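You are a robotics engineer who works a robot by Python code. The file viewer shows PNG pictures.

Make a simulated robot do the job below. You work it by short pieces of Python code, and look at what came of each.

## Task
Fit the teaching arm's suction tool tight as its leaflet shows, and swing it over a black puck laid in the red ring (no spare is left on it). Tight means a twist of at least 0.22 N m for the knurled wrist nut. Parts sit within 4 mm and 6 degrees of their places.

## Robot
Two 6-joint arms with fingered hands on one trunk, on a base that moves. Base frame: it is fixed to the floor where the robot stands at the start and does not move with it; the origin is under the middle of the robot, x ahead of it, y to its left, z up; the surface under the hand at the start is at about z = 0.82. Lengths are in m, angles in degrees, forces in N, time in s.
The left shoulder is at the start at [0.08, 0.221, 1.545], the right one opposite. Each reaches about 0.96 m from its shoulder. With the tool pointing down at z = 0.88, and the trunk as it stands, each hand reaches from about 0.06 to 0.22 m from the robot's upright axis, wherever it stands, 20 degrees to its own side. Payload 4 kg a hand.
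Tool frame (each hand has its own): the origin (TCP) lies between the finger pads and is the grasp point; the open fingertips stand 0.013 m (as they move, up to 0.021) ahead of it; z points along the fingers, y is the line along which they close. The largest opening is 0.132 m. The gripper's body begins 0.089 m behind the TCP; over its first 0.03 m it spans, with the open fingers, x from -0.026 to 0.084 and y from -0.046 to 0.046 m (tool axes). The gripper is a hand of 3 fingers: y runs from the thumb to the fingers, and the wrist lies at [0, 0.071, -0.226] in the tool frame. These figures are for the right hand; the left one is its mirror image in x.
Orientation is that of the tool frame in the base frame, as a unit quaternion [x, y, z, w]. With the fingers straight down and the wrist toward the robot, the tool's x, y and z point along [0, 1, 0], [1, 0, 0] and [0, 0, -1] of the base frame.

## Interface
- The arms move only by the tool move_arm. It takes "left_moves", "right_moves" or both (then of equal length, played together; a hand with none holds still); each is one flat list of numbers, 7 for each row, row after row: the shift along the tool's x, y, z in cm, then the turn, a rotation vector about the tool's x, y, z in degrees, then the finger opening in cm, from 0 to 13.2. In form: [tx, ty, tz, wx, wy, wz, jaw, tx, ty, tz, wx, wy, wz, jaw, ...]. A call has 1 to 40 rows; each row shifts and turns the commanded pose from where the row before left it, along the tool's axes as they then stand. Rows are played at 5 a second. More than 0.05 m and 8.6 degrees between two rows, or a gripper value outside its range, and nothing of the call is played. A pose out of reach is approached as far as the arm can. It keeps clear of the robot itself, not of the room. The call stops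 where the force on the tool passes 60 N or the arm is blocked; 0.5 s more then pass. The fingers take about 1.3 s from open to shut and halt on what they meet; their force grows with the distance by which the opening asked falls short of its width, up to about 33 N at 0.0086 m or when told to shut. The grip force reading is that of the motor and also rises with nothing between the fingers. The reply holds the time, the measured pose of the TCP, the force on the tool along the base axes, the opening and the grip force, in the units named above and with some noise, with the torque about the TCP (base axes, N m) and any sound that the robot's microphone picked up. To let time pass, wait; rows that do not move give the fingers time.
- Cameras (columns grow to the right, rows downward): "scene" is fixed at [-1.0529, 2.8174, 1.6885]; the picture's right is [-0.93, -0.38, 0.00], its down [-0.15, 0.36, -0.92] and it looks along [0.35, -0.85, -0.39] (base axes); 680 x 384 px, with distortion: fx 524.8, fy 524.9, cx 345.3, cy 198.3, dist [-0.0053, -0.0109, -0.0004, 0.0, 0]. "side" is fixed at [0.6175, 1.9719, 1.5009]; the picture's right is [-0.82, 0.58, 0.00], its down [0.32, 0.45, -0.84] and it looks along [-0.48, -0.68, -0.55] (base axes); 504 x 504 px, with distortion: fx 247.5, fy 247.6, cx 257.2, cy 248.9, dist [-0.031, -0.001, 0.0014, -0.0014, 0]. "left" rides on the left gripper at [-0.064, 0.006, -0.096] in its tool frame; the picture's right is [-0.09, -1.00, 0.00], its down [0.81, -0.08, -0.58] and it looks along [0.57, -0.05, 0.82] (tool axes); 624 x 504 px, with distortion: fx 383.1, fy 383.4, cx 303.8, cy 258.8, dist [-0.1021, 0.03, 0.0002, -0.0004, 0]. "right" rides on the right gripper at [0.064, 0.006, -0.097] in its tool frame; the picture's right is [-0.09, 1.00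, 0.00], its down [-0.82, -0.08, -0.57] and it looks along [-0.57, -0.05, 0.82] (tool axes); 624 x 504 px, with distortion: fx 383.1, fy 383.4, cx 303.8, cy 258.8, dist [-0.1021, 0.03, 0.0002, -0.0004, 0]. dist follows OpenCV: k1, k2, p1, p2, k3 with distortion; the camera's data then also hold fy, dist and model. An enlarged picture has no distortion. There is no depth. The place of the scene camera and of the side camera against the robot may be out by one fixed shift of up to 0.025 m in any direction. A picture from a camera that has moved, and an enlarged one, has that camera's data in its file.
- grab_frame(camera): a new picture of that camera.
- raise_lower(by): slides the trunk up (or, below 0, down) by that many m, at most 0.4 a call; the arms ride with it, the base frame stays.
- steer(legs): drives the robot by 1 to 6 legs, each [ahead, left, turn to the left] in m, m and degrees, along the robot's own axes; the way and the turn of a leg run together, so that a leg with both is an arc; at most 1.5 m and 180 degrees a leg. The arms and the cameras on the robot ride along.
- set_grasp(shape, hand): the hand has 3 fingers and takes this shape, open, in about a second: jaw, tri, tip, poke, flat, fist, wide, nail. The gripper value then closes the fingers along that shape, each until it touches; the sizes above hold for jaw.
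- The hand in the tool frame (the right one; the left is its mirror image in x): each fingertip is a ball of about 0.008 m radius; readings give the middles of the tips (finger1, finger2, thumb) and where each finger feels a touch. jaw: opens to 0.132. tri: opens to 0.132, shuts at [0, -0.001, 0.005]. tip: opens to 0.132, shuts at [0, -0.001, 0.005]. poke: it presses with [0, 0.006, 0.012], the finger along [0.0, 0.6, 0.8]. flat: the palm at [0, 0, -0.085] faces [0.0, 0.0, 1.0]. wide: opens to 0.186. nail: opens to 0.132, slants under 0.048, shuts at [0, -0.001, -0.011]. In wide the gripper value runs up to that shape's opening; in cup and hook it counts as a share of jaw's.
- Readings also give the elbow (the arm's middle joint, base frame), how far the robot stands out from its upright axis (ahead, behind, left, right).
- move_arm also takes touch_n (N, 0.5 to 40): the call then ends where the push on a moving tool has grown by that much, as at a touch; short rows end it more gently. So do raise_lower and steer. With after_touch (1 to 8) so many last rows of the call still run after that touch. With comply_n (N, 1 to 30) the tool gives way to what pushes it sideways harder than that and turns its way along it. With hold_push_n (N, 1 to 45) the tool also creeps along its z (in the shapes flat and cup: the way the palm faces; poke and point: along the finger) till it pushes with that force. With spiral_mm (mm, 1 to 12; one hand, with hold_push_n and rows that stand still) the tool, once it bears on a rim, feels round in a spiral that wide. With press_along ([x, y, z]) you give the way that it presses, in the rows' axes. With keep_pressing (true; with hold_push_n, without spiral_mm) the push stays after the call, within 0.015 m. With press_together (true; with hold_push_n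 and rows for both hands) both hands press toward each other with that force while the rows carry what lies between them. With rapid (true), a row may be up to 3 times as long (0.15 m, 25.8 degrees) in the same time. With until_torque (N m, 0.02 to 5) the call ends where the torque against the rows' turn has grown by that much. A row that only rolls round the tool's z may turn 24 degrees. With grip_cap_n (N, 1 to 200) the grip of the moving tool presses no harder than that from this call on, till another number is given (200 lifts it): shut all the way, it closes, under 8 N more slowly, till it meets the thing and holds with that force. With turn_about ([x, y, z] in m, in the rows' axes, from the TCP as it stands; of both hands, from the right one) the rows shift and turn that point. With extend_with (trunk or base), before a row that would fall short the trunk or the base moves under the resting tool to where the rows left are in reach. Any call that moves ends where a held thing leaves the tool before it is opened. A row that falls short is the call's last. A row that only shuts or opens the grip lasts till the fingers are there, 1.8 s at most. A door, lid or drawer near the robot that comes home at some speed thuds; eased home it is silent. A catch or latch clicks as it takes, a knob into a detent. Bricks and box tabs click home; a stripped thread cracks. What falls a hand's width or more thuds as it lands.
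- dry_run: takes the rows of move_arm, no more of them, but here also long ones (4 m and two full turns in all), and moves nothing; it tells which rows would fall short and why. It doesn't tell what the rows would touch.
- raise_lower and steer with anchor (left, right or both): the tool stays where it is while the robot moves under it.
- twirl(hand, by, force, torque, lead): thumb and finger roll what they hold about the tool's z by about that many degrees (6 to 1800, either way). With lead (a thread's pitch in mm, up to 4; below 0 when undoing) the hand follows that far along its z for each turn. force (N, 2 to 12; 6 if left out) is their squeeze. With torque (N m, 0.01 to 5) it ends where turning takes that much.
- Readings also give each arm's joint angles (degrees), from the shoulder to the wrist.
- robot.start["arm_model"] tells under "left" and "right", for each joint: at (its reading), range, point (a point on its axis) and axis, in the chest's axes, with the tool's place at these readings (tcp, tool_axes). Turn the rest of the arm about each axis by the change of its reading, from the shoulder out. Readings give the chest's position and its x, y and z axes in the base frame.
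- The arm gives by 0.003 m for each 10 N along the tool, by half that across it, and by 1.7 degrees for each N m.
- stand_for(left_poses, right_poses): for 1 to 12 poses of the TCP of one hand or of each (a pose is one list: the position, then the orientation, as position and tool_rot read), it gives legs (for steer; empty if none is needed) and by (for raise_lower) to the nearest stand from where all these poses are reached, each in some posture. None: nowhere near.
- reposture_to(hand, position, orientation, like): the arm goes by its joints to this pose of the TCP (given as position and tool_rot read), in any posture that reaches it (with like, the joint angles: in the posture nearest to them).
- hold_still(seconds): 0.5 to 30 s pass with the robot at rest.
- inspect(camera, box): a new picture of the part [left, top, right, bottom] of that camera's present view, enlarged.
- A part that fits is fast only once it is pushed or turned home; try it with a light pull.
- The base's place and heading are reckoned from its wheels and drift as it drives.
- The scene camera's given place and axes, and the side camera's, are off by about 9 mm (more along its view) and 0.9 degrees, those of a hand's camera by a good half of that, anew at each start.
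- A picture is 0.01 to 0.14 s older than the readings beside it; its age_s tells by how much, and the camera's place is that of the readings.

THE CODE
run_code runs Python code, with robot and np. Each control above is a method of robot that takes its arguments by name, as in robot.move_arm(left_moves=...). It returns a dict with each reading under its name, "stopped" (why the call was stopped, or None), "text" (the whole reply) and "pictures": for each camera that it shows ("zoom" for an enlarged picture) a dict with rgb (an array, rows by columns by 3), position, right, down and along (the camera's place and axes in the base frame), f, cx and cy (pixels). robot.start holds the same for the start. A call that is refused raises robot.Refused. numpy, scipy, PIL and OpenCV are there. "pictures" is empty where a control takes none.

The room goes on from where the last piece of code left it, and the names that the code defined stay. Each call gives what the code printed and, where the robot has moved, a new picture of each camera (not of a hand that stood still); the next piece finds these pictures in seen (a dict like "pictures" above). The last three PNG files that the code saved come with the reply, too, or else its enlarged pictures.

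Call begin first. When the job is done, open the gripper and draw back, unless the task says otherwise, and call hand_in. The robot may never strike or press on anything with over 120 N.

Request:
begin()

```text
The code runs in /workdir/runs/start0.
clock: 0.0
left_position: [0.7286, 0.2228, 1.0137]
left_tool_rot: [0.685, 0.685, 0.174, 0.176]
left_ft_force: [0.0, -0.4, 0.3]
left_torque: [0.0, 0.01, -0.01]
left_opening: 0.1321
left_grip_force: 0.1
left_shape: jaw
left_fingertips: [[-0.0119, 0.074, 0.0042], [0.0117, 0.0743, 0.0052], [-0.0003, -0.0748, 0.0042]]
left_joint angles: [0.0, 36.7, 0.0, 56.5, 0.0, -104.5, 0.0]
left_elbow: [0.3332, 0.2194, 1.2666]
right_position: [0.5381, 0.1086, 0.9856]
right_tool_rot: [0.707, 0.707, 0.0, 0.0]
right_ft_force: [-0.6, 0.0, 0.2]
right_torque: [0.02, 0.04, -0.02]
right_opening: 0.132
right_grip_force: 0.0
right_shape: jaw
right_fingertips: [[0.0115, 0.0734, 0.0046], [-0.0127, 0.0744, 0.0055], [0.001, -0.0757, 0.004]]
right_joint angles: [-32.1, 43.2, 0.0, 39.0, 22.2, -115.7, 35.8]
right_elbow: [0.3208, -0.0682, 1.2988]
trunk travel left (down, up): [-0.798, 0.042]
robot x, y, heading: [0.0026, 0.0014, -0.1]
stands out: [0.807, 0.29, 0.294, 0.318]
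chest position: [0.0044, 0.0021, 1.5468]
chest axes: [[1.0, 0.0, -0.0035], [0.0, 1.0, -0.0009], [0.0035, 0.0009, 1.0]]
at 0 s; pictures: scene, right, left, side
```

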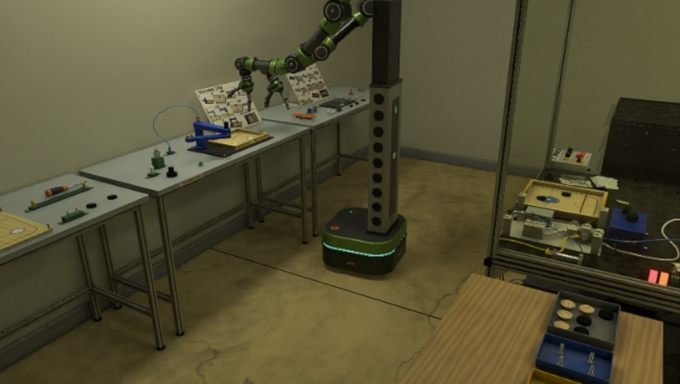

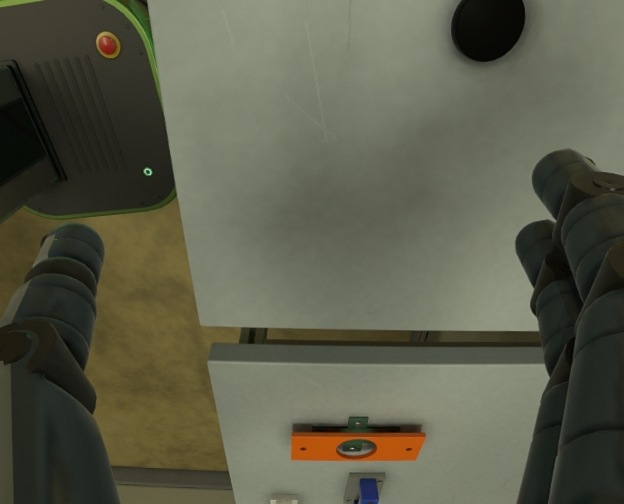

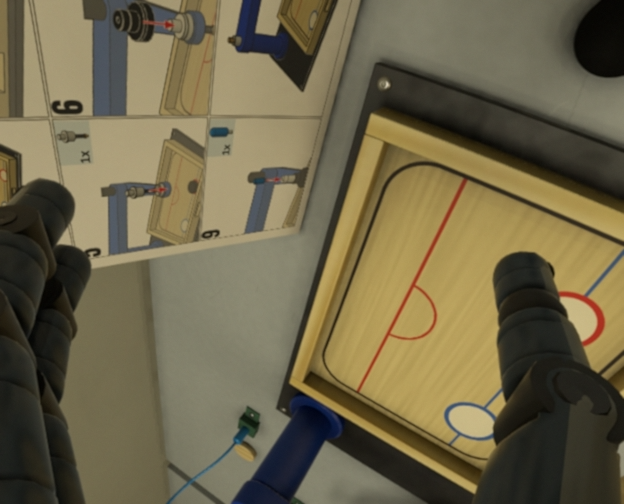

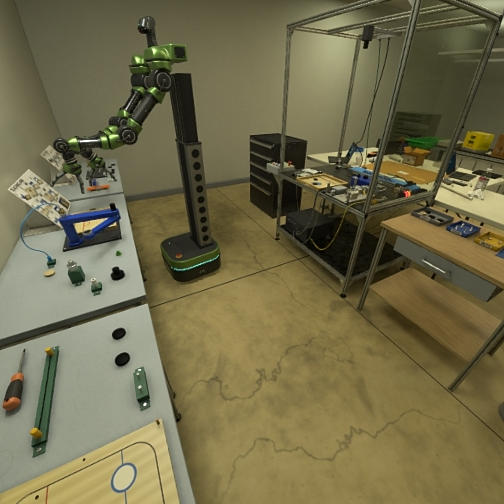

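```python
import json
print(robot.start.keys())
for k,v in robot.start.items():
    if k not in('pictures','text'): print(k, v)
from PIL import Image
r=robot.inspect(camera="scene", box=[130,70,290,200])
r=robot.inspect(camera="side", box=[0,160,140,310])
print(r['text'])
```

```text
dict_keys(['stopped', 'text', 'clock', 'left_position', 'left_tool_rot', 'left_ft_force', 'left_torque', 'left_opening', 'left_grip_force', 'left_shape', 'left_fingertips', 'left_joint angles', 'left_elbow', 'right_position', 'right_tool_rot', 'right_ft_force', 'right_torque', 'right_opening', 'right_grip_force', 'right_shape', 'right_fingertips', 'right_joint angles', 'right_elbow', 'trunk travel left (down, up)', 'robot x, y, heading', 'stands out', 'chest position', 'chest axes', 'pictures', 'arm_model'])
stopped None
clock 0.0
left_position [0.7286, 0.2228, 1.0137]
left_tool_rot [0.685, 0.685, 0.174, 0.176]
left_ft_force [0.0, -0.4, 0.3]
left_torque [0.0, 0.01, -0.01]
left_opening 0.1321
left_grip_force 0.1
left_shape jaw
left_fingertips [[-0.0119, 0.074, 0.0042], [0.0117, 0.0743, 0.0052], [-0.0003, -0.0748, 0.0042]]
left_joint angles [0.0, 36.7, 0.0, 56.5, 0.0, -104.5, 0.0]
left_elbow [0.3332, 0.2194, 1.2666]
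right_position [0.5381, 0.1086, 0.9856]
right_tool_rot [0.707, 0.707, 0.0, 0.0]
right_ft_force [-0.6, 0.0, 0.2]
right_torque [0.02, 0.04, -0.02]
right_opening 0.132
right_grip_force 0.0
right_shape jaw
right_fingertips [[0.0115, 0.0734, 0.0046], [-0.0127, 0.0744, 0.0055], [0.001, -0.0757, 0.004]]
right_joint angles [-32.1, 43.2, 0.0, 39.0, 22.2, -115.7, 35.8]
right_elbow [0.3208, -0.0682, 1.2988]
trunk travel left (down, up) [-0.798, 0.042]
robot x, y, heading [0.0026, 0.0014, -0.1]
stands out [0.807, 0.29, 0.294, 0.318]
chest position [0.0044, 0.0021, 1.5468]
chest axes [[1.0, 0.0, -0.0035], [0.0, 1.0, -0.0009], [0.0035, 0.0009, 1.0]]
arm_model {'left': {'at': [0.0, 36.75, 0.0, 56.49, 0.0, -104.46, 0.0], 'range': [[-107.0, 107.0], [-66.0, 124.0], [0.0, 0.0], [2.0, 147.0], [-164.0, 164.0], [-115.0, 115.0], [-172.0, 172.0]], 'point': [[0.0743, 0.2193, 0.1042], [0.0747, 0.2194, 0.0006], [0.1423, 0.2195, -0.0893], [0.3304, 0.2196, -0.2763], [0.4419, 0.2197, -0.3076], [0.674, 0.2197, -0.2937], [0.6607, 0.2197, -0.3624]], 'axis': [[-0.0035, -0.0009, 1.0], [0.0001, -1.0, -0.0009], [0.0, 0.0, 0.0], [0.0001, -1.0, -0.0009], [-0.9982, 0.0, -0.0599], [0.0001, -1.0, -0.001], [0.1912, -0.001, 0.9816]], 'slides': [False, False, False, False, False, False, False], 'tcp': [0.7215, 0.2199, -0.5253], 'tool_axes': [[0.0, 1.0, 0.001], [0.8748, -0.0004, 0.4845], [0.4845, 0.0009, -0.8748]]}, 'right': {'at': [-32.11, 43.21, 0.0, 39.0, 22.21, -115.72, 35.76], 'range': [[-107.0, 107.0], [-66.0, 124.0], [0.0, 0.0], [2.0, 147.0], [-164.0, 164.0], [-115.0, 115.0], [-172.0, 172.0]], 'point': [[0.0743, -0.2224, 0.1038], [0.0747, -0.2223, 0.0002], [0.1402, -0.1813, -0.0815], [0.3164, -0.0709, -0.2461], [0.4041, -0.016, -0.2982], [0.5994, 0.1065, -0.3289], [0.5547, 0.1066, -0.3828]], 'axis': [[0.0035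, 0.0009, -1.0], [0.5315, -0.8471, 0.001], [0.0, 0.0, 0.0], [0.5315, -0.8471, 0.001], [0.8397, 0.5267, -0.1321], [0.4499, -0.8111, -0.3738], [-0.6383, 0.0006, -0.7698]], 'slides': [False, False, False, False, False, False, False], 'tcp': [0.53, 0.1067, -0.555], 'tool_axes': [[-0.0001, 1.0, 0.0009], [1.0, 0.0001, 0.0058], [0.0058, 0.0009, -1.0]]}}
3.23 times; it has an f, cx and cy of its own
at 0 s; pictures: 002_zoom.png, 003_zoom.png
```

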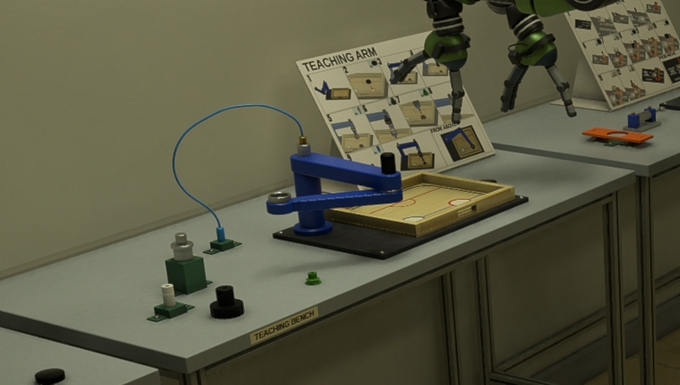

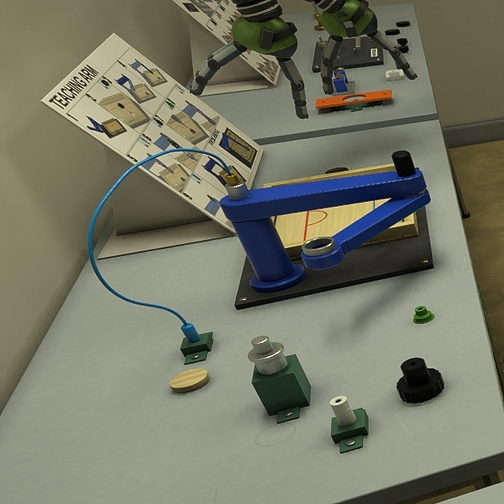

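```python
r=robot.inspect(camera="scene", box=[192,72,272,136])
r=robot.inspect(camera="side", box=[30,240,135,305])
r=robot.inspect(camera="left", box=[0,0,340,274])
```

```text
at 0 s; pictures: 004_zoom.png, 005_zoom.png, 006_zoom.png
```

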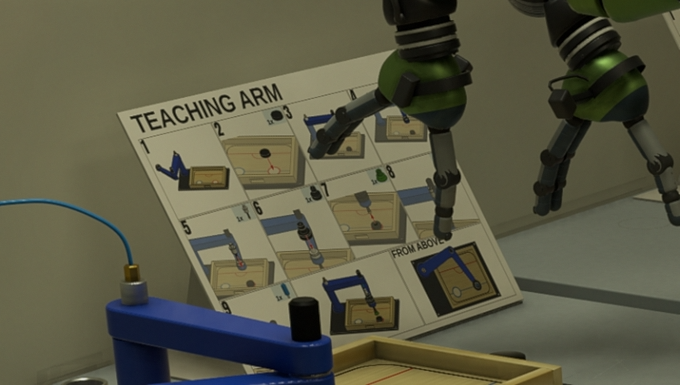

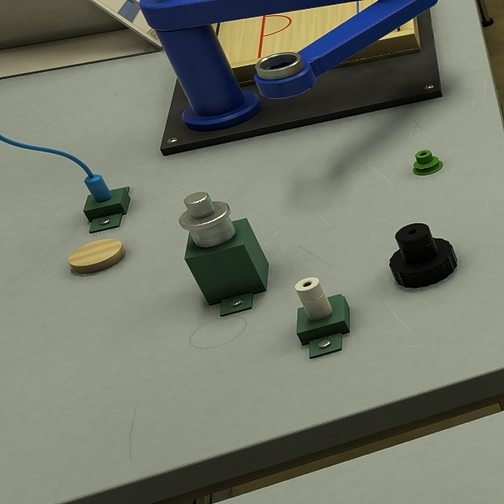

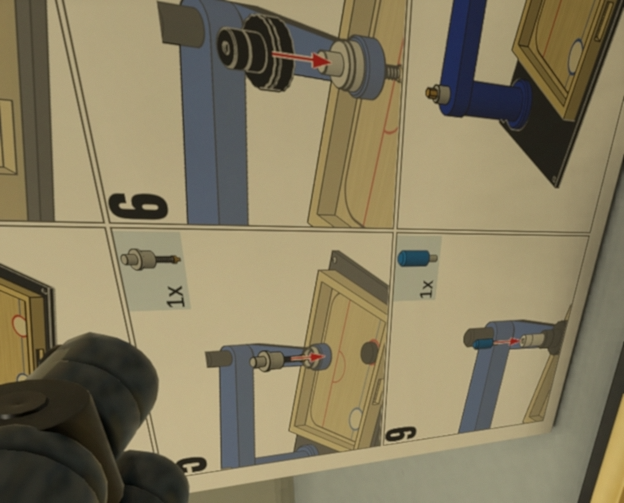

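```python
import cv2, numpy as np
from scipy.spatial.transform import Rotation as Rot
from PIL import Image
np.set_printoptions(precision=4, suppress=True)
P0=robot.start['pictures']
for k,v in P0.items(): print(k,{a:(b if a!='rgb' else b.shape) for a,b in v.items()})
def ray(p,u,v):
    fx=p['f']; fy=p.get('fy',fx)
    K=np.array([[fx,0,p['cx']],[0,fy,p['cy']],[0,0,1.]])
    d=p.get('dist',None)
    if d is not None:
        xy=cv2.undistortPointsIter(np.array([[[u,v]]],float),K,np.array(d,float),None,None,(3,100,1e-9))[0,0]
    else: xy=[(u-p['cx'])/fx,(v-p['cy'])/fy]
    r=xy[0]*np.array(p['right'])+xy[1]*np.array(p['down'])+np.array(p['along'])
    return np.array(p['position'],float), r/np.linalg.norm(r)
def onz(p,u,v,z):
    o,d=ray(p,u,v); return o+d*(z-o[2])/d[2]
def tri(*obs):
    A=np.zeros((3,3));b=np.zeros(3);L=[]
    for p,u,v in obs:
        o,d=ray(p,u,v); M=np.eye(3)-np.outer(d,d); A+=M;b+=M@o;L.append((M,o))
    x=np.linalg.solve(A,b)
    return x,[round(float(np.linalg.norm(M@(x-o))),4) for M,o in L]
def proj(p,X):
    X=np.atleast_2d(X)-np.array(p['position'])
    c=np.stack([X@np.array(p['right']),X@np.array(p['down']),X@np.array(p['along'])],1)
    fx=p['f']; fy=p.get('fy',fx)
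    K=np.array([[fx,0,p['cx']],[0,fy,p['cy']],[0,0,1.]])
    d=p.get('dist',None)
    uv,_=cv2.projectPoints(c,np.zeros(3),np.zeros(3),K,np.array(d,float) if d is not None else None)
    return uv.reshape(-1,2)
zs=robot.inspect(camera="scene", box=[130,70,290,200])['pictures']['zoom']
zd=robot.inspect(camera="side", box=[0,160,140,310])['pictures']['zoom']
print({a:(b if a!='rgb' else b.shape) for a,b in zs.items()})
for n,a,b in [('leaf TL',(296,62),(41,97)),('brass top',(302,137),(231,172)),('elbow knob top',(387,155),(402,154)),('ring',(279,196),(318,245)),('spindle top',(180,236),(260,341)),('white top',(167,286),(339,400)),('nut top',(225,288),(414,363)),('cup top',(312,273),(422,308)),('plug top',(220,228),(189,325)),('plate corner',(273,235),(235,306)),('plate c2',(384,255),(433,266))]:
    print(n,tri((zs,*a),(zd,*b)))
```

```text
scene {'position': array([-1.0529,  2.8174,  1.6885]), 'right': array([-0.9252, -0.3794,  0.    ]), 'down': array([-0.1486,  0.3624, -0.9201]), 'along': array([ 0.3491, -0.8513, -0.3917]), 'f': 524.8, 'cx': 345.3, 'cy': 198.3, 'fy': 524.9, 'dist': array([-0.0053, -0.0109, -0.0004,  0.    ,  0.    ]), 'model': 'radial', 'age_s': 0.097, 'rgb': (384, 680, 3)}
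right {'position': array([0.5422, 0.1724, 1.0825]), 'right': array([ 0.9957, -0.0929, -0.    ]), 'down': array([-0.0759, -0.8142,  0.5757]), 'along': array([-0.0535, -0.5732, -0.8176]), 'f': 383.1, 'cx': 303.8, 'cy': 258.8, 'fy': 383.4, 'dist': array([-0.1021,  0.03  ,  0.0002, -0.0004,  0.    ]), 'model': 'radial', 'age_s': 0.047, 'rgb': (504, 624, 3)}
left {'position': array([0.6859, 0.1579, 1.1008]), 'right': array([-0.8738, -0.094 , -0.4773]), 'down': array([-0.3426,  0.8155,  0.4666]), 'along': array([ 0.3453,  0.5712, -0.7447]), 'f': 383.1, 'cx': 303.8, 'cy': 258.8, 'fy': 383.4, 'dist': array([-0.1021,  0.03  ,  0.0002, -0.0004,  0.    ]), 'model': 'radial', 'age_s': 0.046, 'rgb': (504, 624, 3)}
side {'position': array([0.6175, 1.9719, 1.5009]), 'right': array([-0.8178,  0.5754,  0.    ]), 'down': array([ 0.3158,  0.4489, -0.8359]), 'along': array([-0.481 , -0.6836, -0.5489]), 'f': 247.5, 'cx': 257.2, 'cy': 248.9, 'fy': 247.6, 'dist': array([-0.031 , -0.001 ,  0.0014, -0.0014,  0.    ]), 'model': 'radial', 'age_s': 0.107, 'rgb': (504, 504, 3)}
{'position': array([-1.0529,  2.8174,  1.6885]), 'right': array([-0.9252, -0.3794,  0.    ]), 'down': array([-0.1486,  0.3624, -0.9201]), 'along': array([ 0.3491, -0.8513, -0.3917]), 'f': 1551.5, 'cx': 740.4, 'cy': 379.6, 'age_s': 0.097, 'rgb': (385, 680, 3)}
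leaf TL (array([0.9791, 0.2384, 1.0652]), [0.0182, 0.0182])
brass top (array([0.7703, 0.5086, 0.9885]), [0.0139, 0.0139])
elbow knob top (array([0.547 , 0.5639, 0.9863]), [0.0101, 0.0101])
ring (array([0.6949, 0.6854, 0.9256]), [0.0083, 0.0083])
spindle top (array([0.7869, 0.8389, 0.8853]), [0.0074, 0.0074])
white top (array([0.7253, 0.952 , 0.838 ]), [0.0048, 0.0048])
nut top (array([0.634 , 0.9206, 0.8365]), [0.0047, 0.0047])
cup top (array([0.5996, 0.7395, 0.8107]), [0.0066, 0.0066])
plug top (array([0.8846, 0.629 , 0.828 ]), [0.0086, 0.0086])
plate corner (array([0.8392, 0.5391, 0.794 ]), [0.0092, 0.0092])
plate c2 (array([0.5594, 0.5848, 0.7989]), [0.0045, 0.0045])
at 0 s; pictures: 007_zoom.png, 008_zoom.png
```

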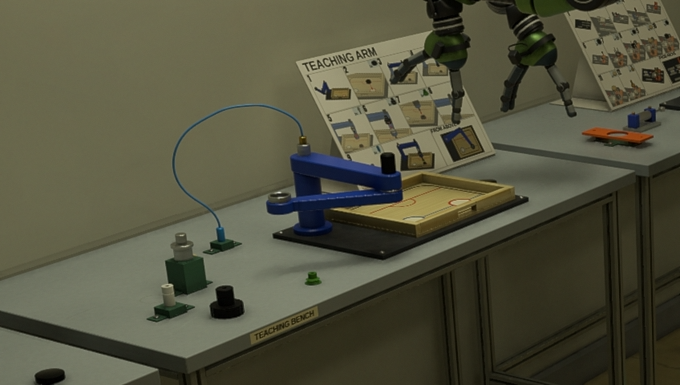

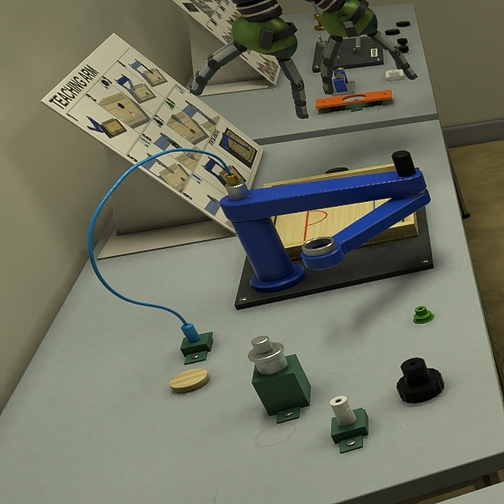

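```python
S={'r':robot.start}
def upd(r):
    S['r']=r; return r
def pose(h):
    r=S['r']; return np.array(r[h+'_position'],float), Rot.from_quat(r[h+'_tool_rot']).as_matrix()
JAW={'left':13.2,'right':13.2}
def rows_to(p0,R0,p1,R1,jaw,step=0.03,astep=7.0,n=None):
    rv=Rot.from_matrix(R0.T@R1).as_rotvec()
    if n is None: n=max(1,int(np.ceil(np.linalg.norm(p1-p0)/step-1e-9)),int(np.ceil(np.degrees(np.linalg.norm(rv))/astep-1e-9)))
    rows=[];R=R0.copy()
    for i in range(n):
        t=R.T@(p1-p0)/n*100
        rows.append(list(t)+list(np.degrees(rv/n))+[jaw])
        R=R@Rot.from_rotvec(rv/n).as_matrix()
    return rows
def flat(rows): return [float(x) for r in rows for x in r]
def show(h,r=None):
    r=r or S['r']
    print(h,'t',r['clock'],'pos',r[h+'_position'],'rot',r[h+'_tool_rot'],'F',r[h+'_ft_force'],'T',r[h+'_torque'],'open',r[h+'_opening'],'grip',r[h+'_grip_force'],'J',r[h+'_joint angles'],'stopped',r['stopped'])
def dry(h,p,R=None):
    p0,R0=pose(h); R=R0 if R is None else R
    rows=rows_to(p0,R0,np.array(p,float),R,JAW[h],step=0.05,astep=8.5)
    r=robot.dry_run(**{h+'_moves':flat(rows)}); return r['text']
def goto(h,p=None,R=None,jaw=None,step=0.03,astep=7.0,v=True,**kw):
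    p0,R0=pose(h); R=R0 if R is None else R; p=p0 if p is None else np.array(p,float)
    if jaw is not None: JAW[h]=jaw
    rows=rows_to(p0,R0,p,R,JAW[h],step,astep)
    for i in range(0,len(rows),40):
        r=upd(robot.move_arm(**{h+'_moves':flat(rows[i:i+40])},**kw))
        if r['stopped']: break
    if v: show(h)
    return r
RD=np.array([[0,1,0],[1,0,0],[0,0,-1.]]).T
def Rz(a): return Rot.from_euler('z',a,degrees=True).as_matrix()
def Ry(a): return Rot.from_euler('y',a,degrees=True).as_matrix()
def Rx(a): return Rot.from_euler('x',a,degrees=True).as_matrix()
for n,uv in [('leaf BL',(300,228)),('leaf B',(362,0)),('plate c',(377,63)),('plate c',(278,408)),('red ring',(577,318)),('blue ring',(469,420)),('plug',(247,420))]:
    print(n,onz(P0['left'],*uv,0.82))
for n,uv in [('puck',(488,25)),('edge',(150,0)),('corner',(200,325)),('e',(540,330))]:
    print(n,onz(P0['right'],*uv,0.82))
print('puck',onz(P0['left'],605,35,0.83))
```

```text
leaf BL [0.8237 0.3409 0.82  ]
leaf B [0.7953 0.1528 0.82  ]
plate c [0.7774 0.1899 0.82  ]
plate c [0.8294 0.6368 0.82  ]
red ring [0.5857 0.3309 0.82  ]
blue ring [0.6134 0.487  0.82  ]
plug [0.8823 0.7136 0.82  ]
puck [0.6532 0.1516 0.82  ]
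edge [0.452  0.1828 0.82  ]
corner [ 0.418  -0.0801  0.82  ]
e [ 0.7547 -0.1214  0.82  ]
puck [0.6516 0.1531 0.83  ]
at 0 s; pictures: none, as the robot has not moved
```

```python
from scipy.optimize import least_squares
AM=robot.start['arm_model']
def chest():
    r=S['r']; return np.array(r['chest position'],float), np.array(r['chest axes'],float).T
def fk_c(h,q,pts=False):
    m=AM[h]; R=np.eye(3); t=np.zeros(3); P=[]
    for i in range(7):
        ax=np.array(m['axis'][i]); p=np.array(m['point'][i])
        P.append(R@p+t)
        if np.linalg.norm(ax)<0.5: continue
        Ri=Rot.from_rotvec(ax/np.linalg.norm(ax)*np.radians(q[i]-m['at'][i])).as_matrix()
        t=t+R@(p-Ri@p); R=R@Ri
    out=(R@np.array(m['tcp'])+t, R@np.array(m['tool_axes']).T)
    return out+(P,) if pts else out
def fk(h,q,C=None):
    c,A=C or chest(); p,R=fk_c(h,q); return c+A@p, A@R
IDX=[0,1,3,4,5,6]
def ik(h,p,R,q0=None,C=None):
    q0=np.array(S['r'][h+'_joint angles'] if q0 is None else q0,float)
    rg=np.array(AM[h]['range'])[IDX]
    def f(x):
        q=np.zeros(7);q[IDX]=x; pp,RR=fk(h,q,C)
        return np.r_[(pp-p)*100,Rot.from_matrix(RR.T@R).as_rotvec()*20]
    s=least_squares(f,np.clip(q0[IDX],rg[:,0]+.1,rg[:,1]-.1),bounds=(rg[:,0],rg[:,1]))
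    q=np.zeros(7);q[IDX]=s.x
    return q.round(1),round(float(np.linalg.norm(s.fun)),3)
for h in('left','right'): print(fk(h,S['r'][h+'_joint angles']),pose(h))
CAM={}
for h in('left','right'):
    p,R=pose(h); c=P0[h]
    CAM[h]=(R.T@(c['position']-p), R.T@np.stack([c['right'],c['down'],c['along']],1))
    print(CAM[h])
def lookpose(h,cp,tg,right):
    cp=np.array(cp,float);a=np.array(tg,float)-cp;a/=np.linalg.norm(a)
    r=np.array(right,float);r=r-a*(r@a);r/=np.linalg.norm(r);d=np.cross(a,r)
    Rc=np.stack([r,d,a],1); R=Rc@CAM[h][1].T
    R=Rot.from_matrix(R).as_matrix()
    return cp-R@CAM[h][0],R
for right in ([0,0,-1],[0,1,-1],[0,1,0],[0,-1,-1],[0,-1,0]):
    p,R=lookpose('left',[0.62,0.20,1.15],[0.89,0.14,0.95],right)
    print(right,p,R[:,2],ik('left',p,R))
```

```text
(array([0.7235, 0.2215, 1.0182]), array([[ 0.    ,  0.8772,  0.4802],
       [ 1.    ,  0.    ,  0.0001],
       [ 0.0001,  0.4802, -0.8772]])) (array([0.7286, 0.2228, 1.0137]), array([[ 0.0007,  0.8775,  0.4796],
       [ 1.    ,  0.0007, -0.0027],
       [-0.0027,  0.4796, -0.8775]]))
(array([0.5325, 0.1081, 0.9897]), array([[ 0.0007,  1.    ,  0.0025],
       [ 1.    , -0.0007, -0.0005],
       [-0.0005,  0.0025, -1.    ]])) (array([0.5381, 0.1086, 0.9856]), array([[ 0.,  1.,  0.],
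       [ 1.,  0.,  0.],
       [ 0.,  0., -1.]]))
(array([-0.0652,  0.0043, -0.0967]), array([[-0.0933,  0.814 ,  0.5735],
       [-0.9957, -0.0762, -0.0538],
       [-0.    , -0.576 ,  0.8175]]))
(array([ 0.0638,  0.0041, -0.0969]), array([[-0.0929, -0.8142, -0.5732],
       [ 0.9957, -0.0759, -0.0535],
       [ 0.    , -0.5757,  0.8176]]))
[0, 0, -1] [0.7128 0.177  1.0831] [ 0.5217 -0.706  -0.479 ] (array([ 10.4,  29.5,   0. ,  68.8,  25.3, -97.7, -49.2]), 0.0)
[0, 1, -1] [0.7114 0.1767 1.0813] [ 0.3225 -0.4804 -0.8156] (array([  0.5,  32. ,   0. ,  73.6,  -9.3, -96.7, -73.9]), 0.0)
[0, 1, 0] [0.7106 0.1777 1.0799] [ 0.3038 -0.1438 -0.9418] (array([ -8.3,  28.8,   0. ,  77.7, -34.4, -86. , -91.2]), 0.0)
[0, -1, -1] [0.714  0.1793 1.084 ] [ 0.845  -0.526  -0.0966] (array([ 14.6,  18.6,   0. ,  67.7,  65.2, -82.1, -23.4]), 0.0)
[0, -1, 0] [0.714  0.1813 1.0833] [ 0.9895 -0.1436 -0.0162] (array([  8.4,   9. ,   0. ,  71.1,  96.1, -57.1, -10.6]), 0.0)
at 0 s; pictures: none, as the robot has not moved
```

```python
print(ik('right',np.array([0.42,-0.25,1.03]),RD))
goto('right',[0.50,0.05,1.03]); goto('right',[0.42,-0.25,1.03])
p,R=lookpose('left',[0.60,0.22,1.17],[0.89,0.14,0.95],[0,0,-1])
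print(dry('left',p,R))
r=goto('left',p,R)
```

```text
(array([   4.5,   52.7,    0. ,    2. ,   -3. , -115. ,   -5.2]), 15.031)
right t 0.5 pos [0.5384, 0.1082, 0.9854] rot [0.707, 0.707, 0.0, 0.0] F [0.5, -0.2, -0.1] T [0.02, 0.01, -0.01] open 0.132 grip 0.1 J [-32.1, 43.3, 0.0, 38.7, 22.2, -115.7, 35.7] stopped None
right t 1.0 pos [0.5382, 0.1084, 0.9855] rot [0.707, 0.707, 0.0, 0.0] F [0.0, -0.5, 0.3] T [-0.03, 0.0, 0.03] open 0.132 grip 0.1 J [-32.0, 43.4, 0.0, 38.6, 22.1, -115.6, 35.6] stopped None
every row is in reach
left fingertips at the last pose, as now bent (base frame): [[0.721, 0.163, 1.167], [0.738, 0.178, 1.161], [0.654, 0.204, 1.04]]
left t 3.7 pos [0.69, 0.1888, 1.1039] rot [0.776, 0.373, 0.072, 0.504] F [0.5, 0.1, 0.2] T [-0.02, 0.02, -0.03] open 0.1321 grip 0.1 J [12.3, 27.0, 0.0, 77.1, 25.8, -105.0, -50.6] stopped None
at 4 s; pictures: scene, left, side
```

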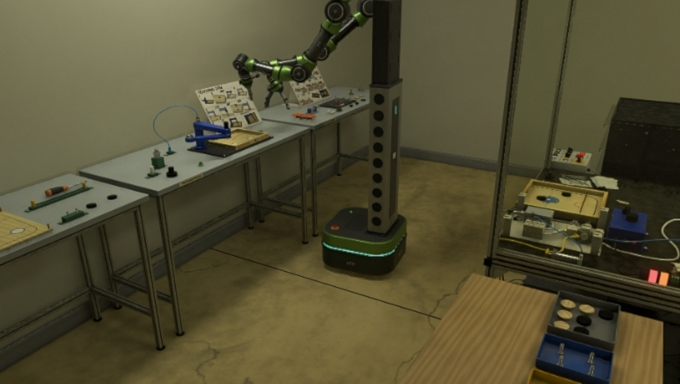

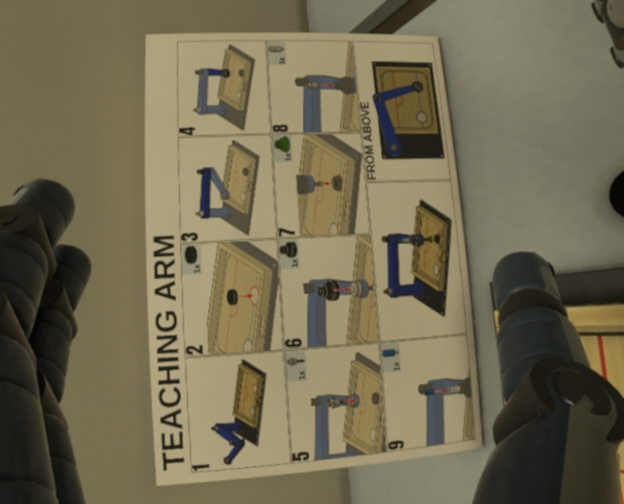

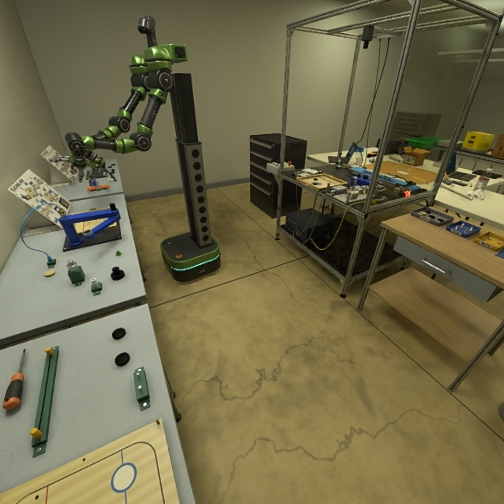

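```python
def zoom(cam,box):
    return robot.inspect(camera=cam,box=[int(round(b)) for b in box])['pictures']['zoom']
def zr(box,k=-1): return np.rot90(zoom('left',box)['rgb'],k)
a=[zr([165,345,315,475]),zr([165,235,315,365]),zr([160,125,300,245]),zr([160,30,300,145])]
def tile(ims,nc,name):
    h=max(i.shape[0] for i in ims);w=max(i.shape[1] for i in ims)
    nr=(len(ims)+nc-1)//nc; o=np.zeros((h*nr,w*nc,3),np.uint8)
    for k,i in enumerate(ims): o[k//nc*h:k//nc*h+i.shape[0],k%nc*w:k%nc*w+i.shape[1]]=i
    Image.fromarray(o).save(name)
tile(a,2,'a.png')
b=[zr([270,345,410,465]),zr([265,232,400,350]),zr([255,128,385,242]),zr([255,32,380,140])]
tile(b,2,'b.png')
c=[zr([365,335,490,455]),zr([350,180,490,340]),zr([335,35,480,185])]
tile(c,2,'c.png')
```

```text
at 4 s; pictures: a.png, b.png, c.png
```

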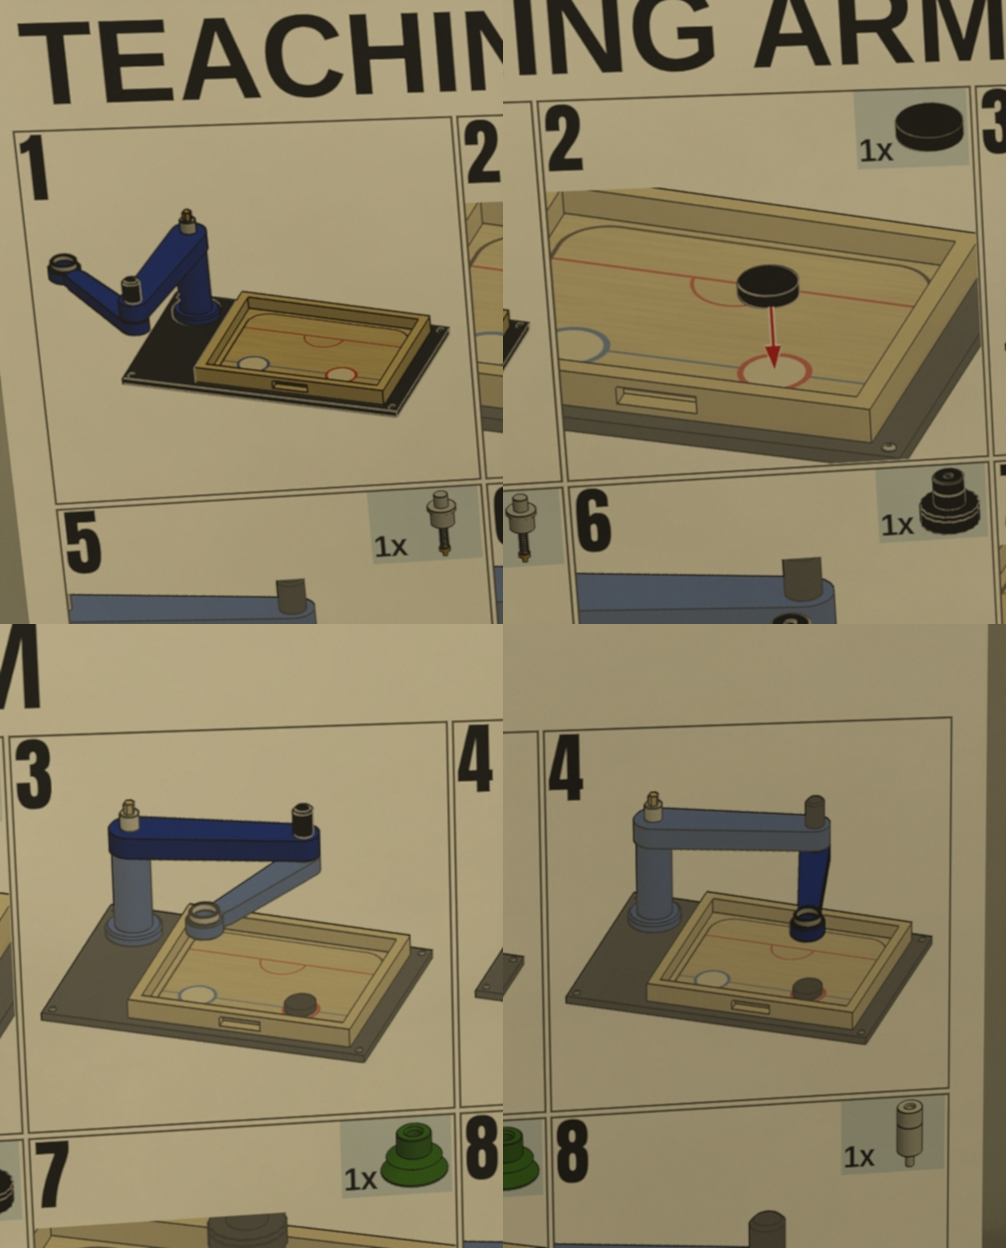

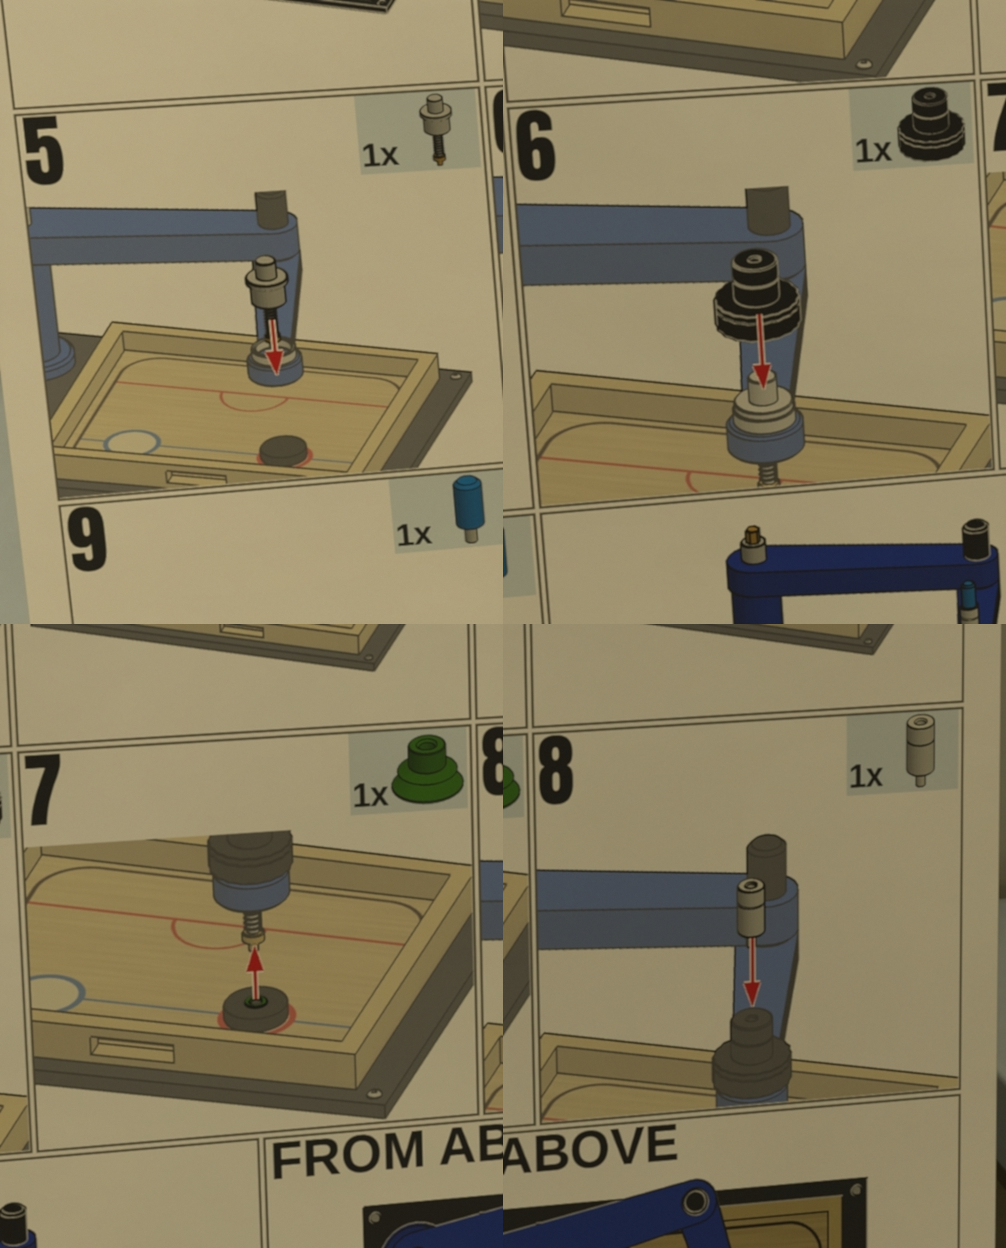

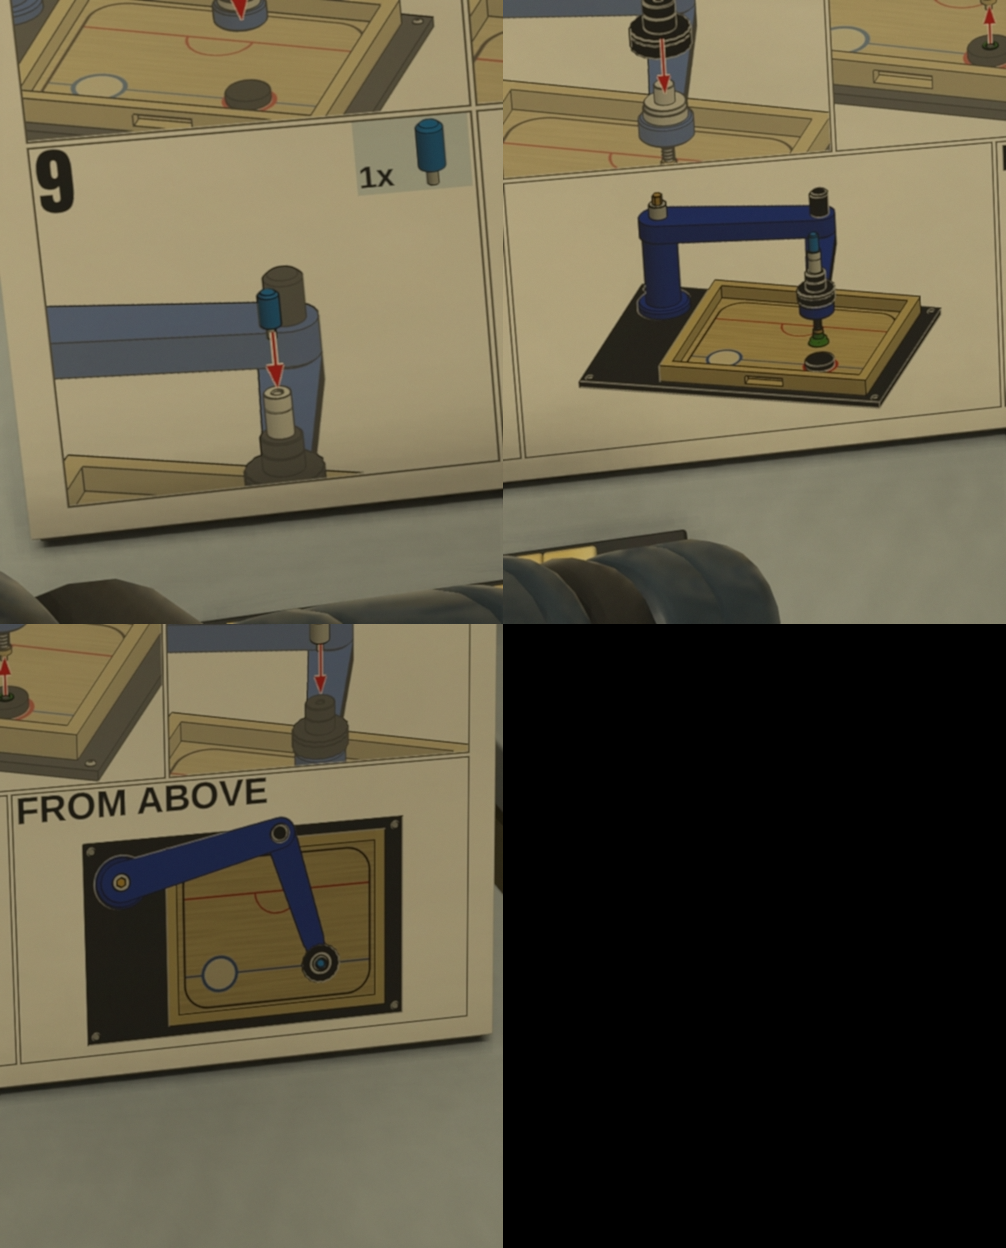

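```python
def margin(h,q):
    rg=np.array(AM[h]['range'])[IDX]; x=np.array(q)[IDX]
    return float(np.min(np.minimum(x-rg[:,0],rg[:,1]-x)))
def ikall(h,p,R,C=None):
    out=[]
    for j5,j6 in((0,-80),(0,60),(90,-60),(-90,-60),(140,60),(-140,60)):
        for j7 in(-120,0,120):
            q,e=ik(h,np.array(p,float),R,[0,40,0,60,j5,j6,j7],C)
            if e<0.05 and not any(np.abs(q-o).max()<3 for o in out): out.append(q)
    return out
import time
t=time.time()
for cz in(1.55,1.35):
  C=(np.array([0,0,cz]),np.eye(3))
  for yaw in range(-180,180,45):
    print(cz,yaw,[ (list(q[IDX].round().astype(int).tolist())) for q in ikall('left',[0.58,0.15,0.90],Rz(yaw)@RD,C)])
print(time.time()-t)
```

```text
1.55 -180 [[-9, 10, 76, -8, -47, -167]]
1.55 -135 [[-15, 15, 69, -37, -66, -110], [-15, 15, 69, 143, 66, 70]]
1.55 -90 [[-16, 25, 53, -38, -91, -71], [-16, 25, 53, 142, 91, 109]]
1.55 -45 [[-12, 37, 33, -21, -104, -32], [-12, 38, 33, 159, 104, 148]]
1.55 0 [[-7, 44, 20, 5, -104, 6]]
1.55 45 [[-2, 33, 40, 29, -102, 46], [-2, 33, 40, -151, 102, -134]]
1.55 90 [[0, 21, 60, -140, 83, -96], [0, 21, 60, 40, -83, 84]]
1.55 135 [[-2, 12, 73, 31, -58, 127], [-2, 12, 72, -149, 58, -53]]
1.35 -180 [[-9, 13, 106, -6, -79, -172]]
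1.35 -135 [[-15, 17, 100, -34, -93, -130], [-15, 17, 100, 146, 93, 50]]
1.35 -90 []
1.35 -45 []
1.35 0 []
1.35 45 []
1.35 90 [[0, 22, 92, 43, -109, 106], [0, 22, 92, -137, 108, -74]]
1.35 135 [[-2, 15, 103, 26, -87, 143], [-2, 15, 103, -154, 86, -37]]
14.460578680038452
at 4 s; pictures: none, as the robot has not moved
```

```python
def pathcheck(h,p1,R1,p0=None,R0=None,q=None,n=8,C=None,v=True):
    if p0 is None: p0,R0=pose(h)
    q=np.array(S['r'][h+'_joint angles'] if q is None else q,float); p1=np.array(p1,float)
    rv=Rot.from_matrix(R0.T@R1).as_rotvec(); mm=999;em=0
    for i in range(1,n+1):
        q,e=ik(h,p0+(p1-p0)*i/n,R0@Rot.from_rotvec(rv*i/n).as_matrix(),q,C); mm=min(mm,margin(h,q));em=max(em,e)
    if v: print(h,'q',q,'min margin',round(mm,1),'err',em)
    return q,mm,em
Rp=Ry(-45)@RD
print(Rp[:,2])
pathcheck('right',[0.60,0.0,1.06],Ry(-35)@RD)
print(dry('right',[0.60,0.0,1.06],Ry(-35)@RD))
goto('right',[0.60,0.0,1.06],Ry(-35)@RD)
print(dry('right',[0.60,-0.25,1.15],Ry(-60)@RD))
goto('right',[0.60,-0.25,1.15],Ry(-60)@RD)
```

```text
[ 0.7071  0.     -0.7071]
right q [ -26.1   20.2    0.    89.1    2.4 -113.8   26.9] min margin 0.0 err 1.603
right hand would fall short: row 1, 2, 3, 4, 5 (row 1: joint 5 at its end (1 is at the shoulder); short by 0.029 m and 7.0 degrees; another posture of the arm reaches the last pose; with extend_with the robot looks for a place from which the rows are in reach)
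right fingertips at the last pose, as now bent (base frame): [[0.661, 0.009, 1.1], [0.661, -0.015, 1.1], [0.538, -0.003, 1.015]]
right t 4.6 pos [0.5373, 0.1072, 0.9848] rot [0.707, 0.707, 0.002, 0.002] F [-0.1, -0.7, -0.8] T [0.0, -0.01, 0.02] open 0.132 grip 0.0 J [-32.0, 43.0, 0.0, 39.3, 22.0, -115.6, 35.5] stopped None
right hand would fall short: row 1, 2, 3, 4, 5, 6, 7, 8 (row 1: joint 5 at its end (1 is at the shoulder); short by 0.049 m and 7.0 degrees; another posture of the arm reaches the last pose; with extend_with the robot looks for a place from which the rows are in reach)
right fingertips at the last pose, as now bent (base frame): [[0.641, -0.24, 1.214], [0.641, -0.264, 1.214], [0.566, -0.252, 1.086]]
right t 5.4 pos [0.538, 0.1054, 0.9857] rot [0.707, 0.707, 0.001, 0.001] F [0.5, 0.1, 0.3] T [-0.02, -0.02, -0.01] open 0.132 grip 0.0 J [-31.8, 42.9, 0.0, 39.7, 22.0, -115.9, 35.5] stopped None
at 5 s; pictures: scene, side
```

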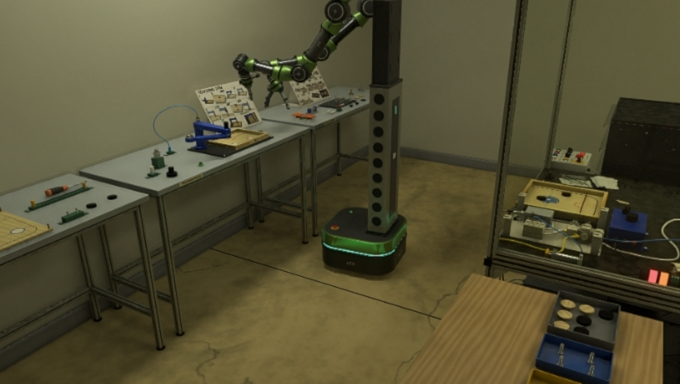

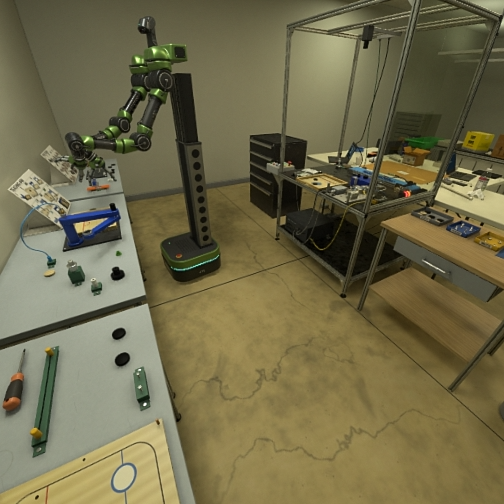

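```python
def rows_poses(h,poses,jaw=None):
    p0,R0=pose(h); rows=[]
    for p,R in poses:
        rows+=rows_to(p0,R0,np.array(p,float),R,JAW[h] if jaw is None else jaw,0.04,7.5); p0,R0=np.array(p,float),R
    return rows
def play(h,rows,check=True,v=True,**kw):
    if check:
        t=robot.dry_run(**{h+'_moves':flat(rows[:40])})['text']
        if 'every row is in reach' not in t: raise RuntimeError(t)
    for i in range(0,len(rows),40):
        r=upd(robot.move_arm(**{h+'_moves':flat(rows[i:i+40])},**kw))
        if r['stopped']: break
    if v: show(h)
    return r
def goto(h,p=None,R=None,jaw=None,step=0.03,astep=7.0,v=True,check=True,**kw):
    p0,R0=pose(h); R=R0 if R is None else R; p=p0 if p is None else np.array(p,float)
    if jaw is not None: JAW[h]=jaw
    return play(h,rows_to(p0,R0,p,R,JAW[h],step,astep),check,v,**kw)
def jpath(h,q1,n=12):
    q0=np.array(S['r'][h+'_joint angles']); p0,R0=pose(h); pf,Rf=fk(h,q0)
    dp=p0-pf; dR=R0@Rf.T
    out=[]
    for i in range(1,n+1):
        p,R=fk(h,q0+(np.array(q1)-q0)*i/n); out.append((p+dp,Rot.from_matrix(dR@R).as_matrix()))
    return out
ps=jpath('right',[0,20,0,85,0,-80,0],14)
for p,R in ps: print(p,R[:,2])
print(robot.dry_run(right_moves=flat(rows_poses('right',ps)))['text'])
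```

```text
[0.5635 0.0914 0.9827] [ 0.0788  0.0365 -0.9962]
[0.5884 0.0757 0.9815] [ 0.1569  0.0666 -0.9854]
[0.6125 0.0581 0.9821] [ 0.2359  0.0901 -0.9676]
[0.6355 0.0388 0.9845] [ 0.3147  0.1071 -0.9431]
[0.6572 0.0178 0.9887] [ 0.3923  0.1176 -0.9123]
[ 0.6773 -0.0047  0.9946] [ 0.4677  0.122  -0.8754]
[ 0.6957 -0.0286  1.0021] [ 0.54    0.1207 -0.833 ]
[ 0.7121 -0.0538  1.0113] [ 0.6084  0.114  -0.7854]
[ 0.7264 -0.0801  1.022 ] [ 0.672   0.1027 -0.7334]
[ 0.7384 -0.1073  1.0342] [ 0.7304  0.0873 -0.6774]
[ 0.7479 -0.1351  1.0478] [ 0.7831  0.0686 -0.6181]
[ 0.7549 -0.1634  1.0626] [ 0.8298  0.0472 -0.5561]
[ 0.7593 -0.1919  1.0786] [ 0.8702  0.0238 -0.4922]
[ 0.7611 -0.2204  1.0956] [ 0.9043 -0.0008 -0.4268]
every row is in reach
right fingertips at the last pose, as now bent (base frame): [[0.796, -0.21, 1.163], [0.796, -0.234, 1.163], [0.732, -0.222, 1.029]]
at 5 s; pictures: scene, side
```

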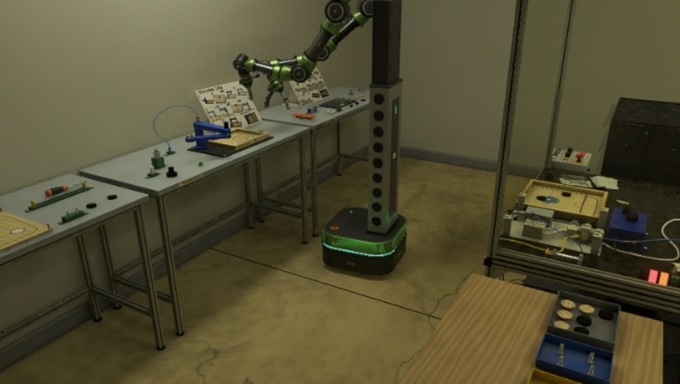

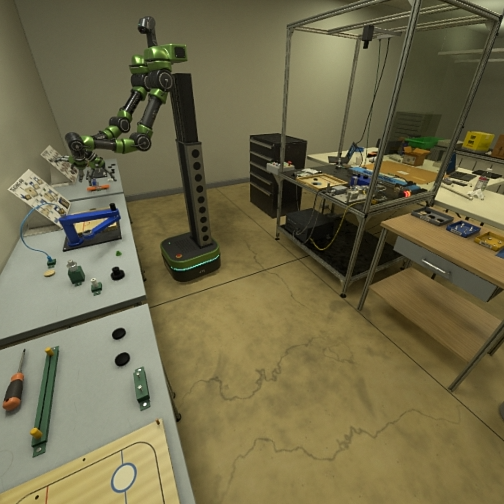

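```python
ps=jpath('right',[15,-5,0,115,0,-80,0],14)
print(ps[4][0],ps[8][0],ps[-1][0],ps[-1][1][:,2])
play('right',rows_poses('right',ps))
p,R=lookpose('left',[0.60,0.36,1.22],[0.68,0.40,0.82],[0,1,0])
print(p,R[:,2]); pathcheck('left',p,R)
goto('left',p,R)
```

```text
[ 0.639  -0.0471  0.966 ] [ 0.657  -0.1925  1.0014] [ 0.5918 -0.3569  1.1034] [ 0.9061 -0.2438 -0.3457]
right t 10.1 pos [0.5914, -0.3583, 1.1071] rot [0.649, 0.5, 0.347, 0.456] F [-0.3, -0.1, 0.0] T [0.0, 0.04, 0.01] open 0.132 grip 0.0 J [15.0, -5.0, 0.0, 115.4, -0.4, -80.4, 0.0] stopped None
[0.6205 0.3696 1.1055] [-0.4052  0.0797 -0.9107]
left q [   5.6   44.1    0.    52.9  -48.9 -106.1 -118.1] min margin 0.0 err 0.512
Traceback (most recent call last):
  File "code11", line 7, in <module>
    goto('left',p,R)
    ~~~~^^^^^^^^^^^^
  File "code10", line 19, in goto
    return play(h,rows_to(p0,R0,p,R,JAW[h],step,astep),check,v,**kw)
  File "code10", line 10, in play
    if 'every row is in reach' not in t: raise RuntimeError(t)
                                         ^^^^^^^^^^^^^^^^^^^^^
RuntimeError: left hand would fall short: row 4, 5, 6, 7, 9 (row 4: joint 5 at its end (1 is at the shoulder); short by 0.008 m and 3.0 degrees; another posture of the arm reaches the last pose; with extend_with the robot looks for a place from which the rows are in reach)
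left fingertips at the last pose, as now bent (base frame): [[0.6, 0.297, 1.103], [0.622, 0.297, 1.093], [0.621, 0.445, 1.107]]
at 10 s; pictures: scene, right, side
```

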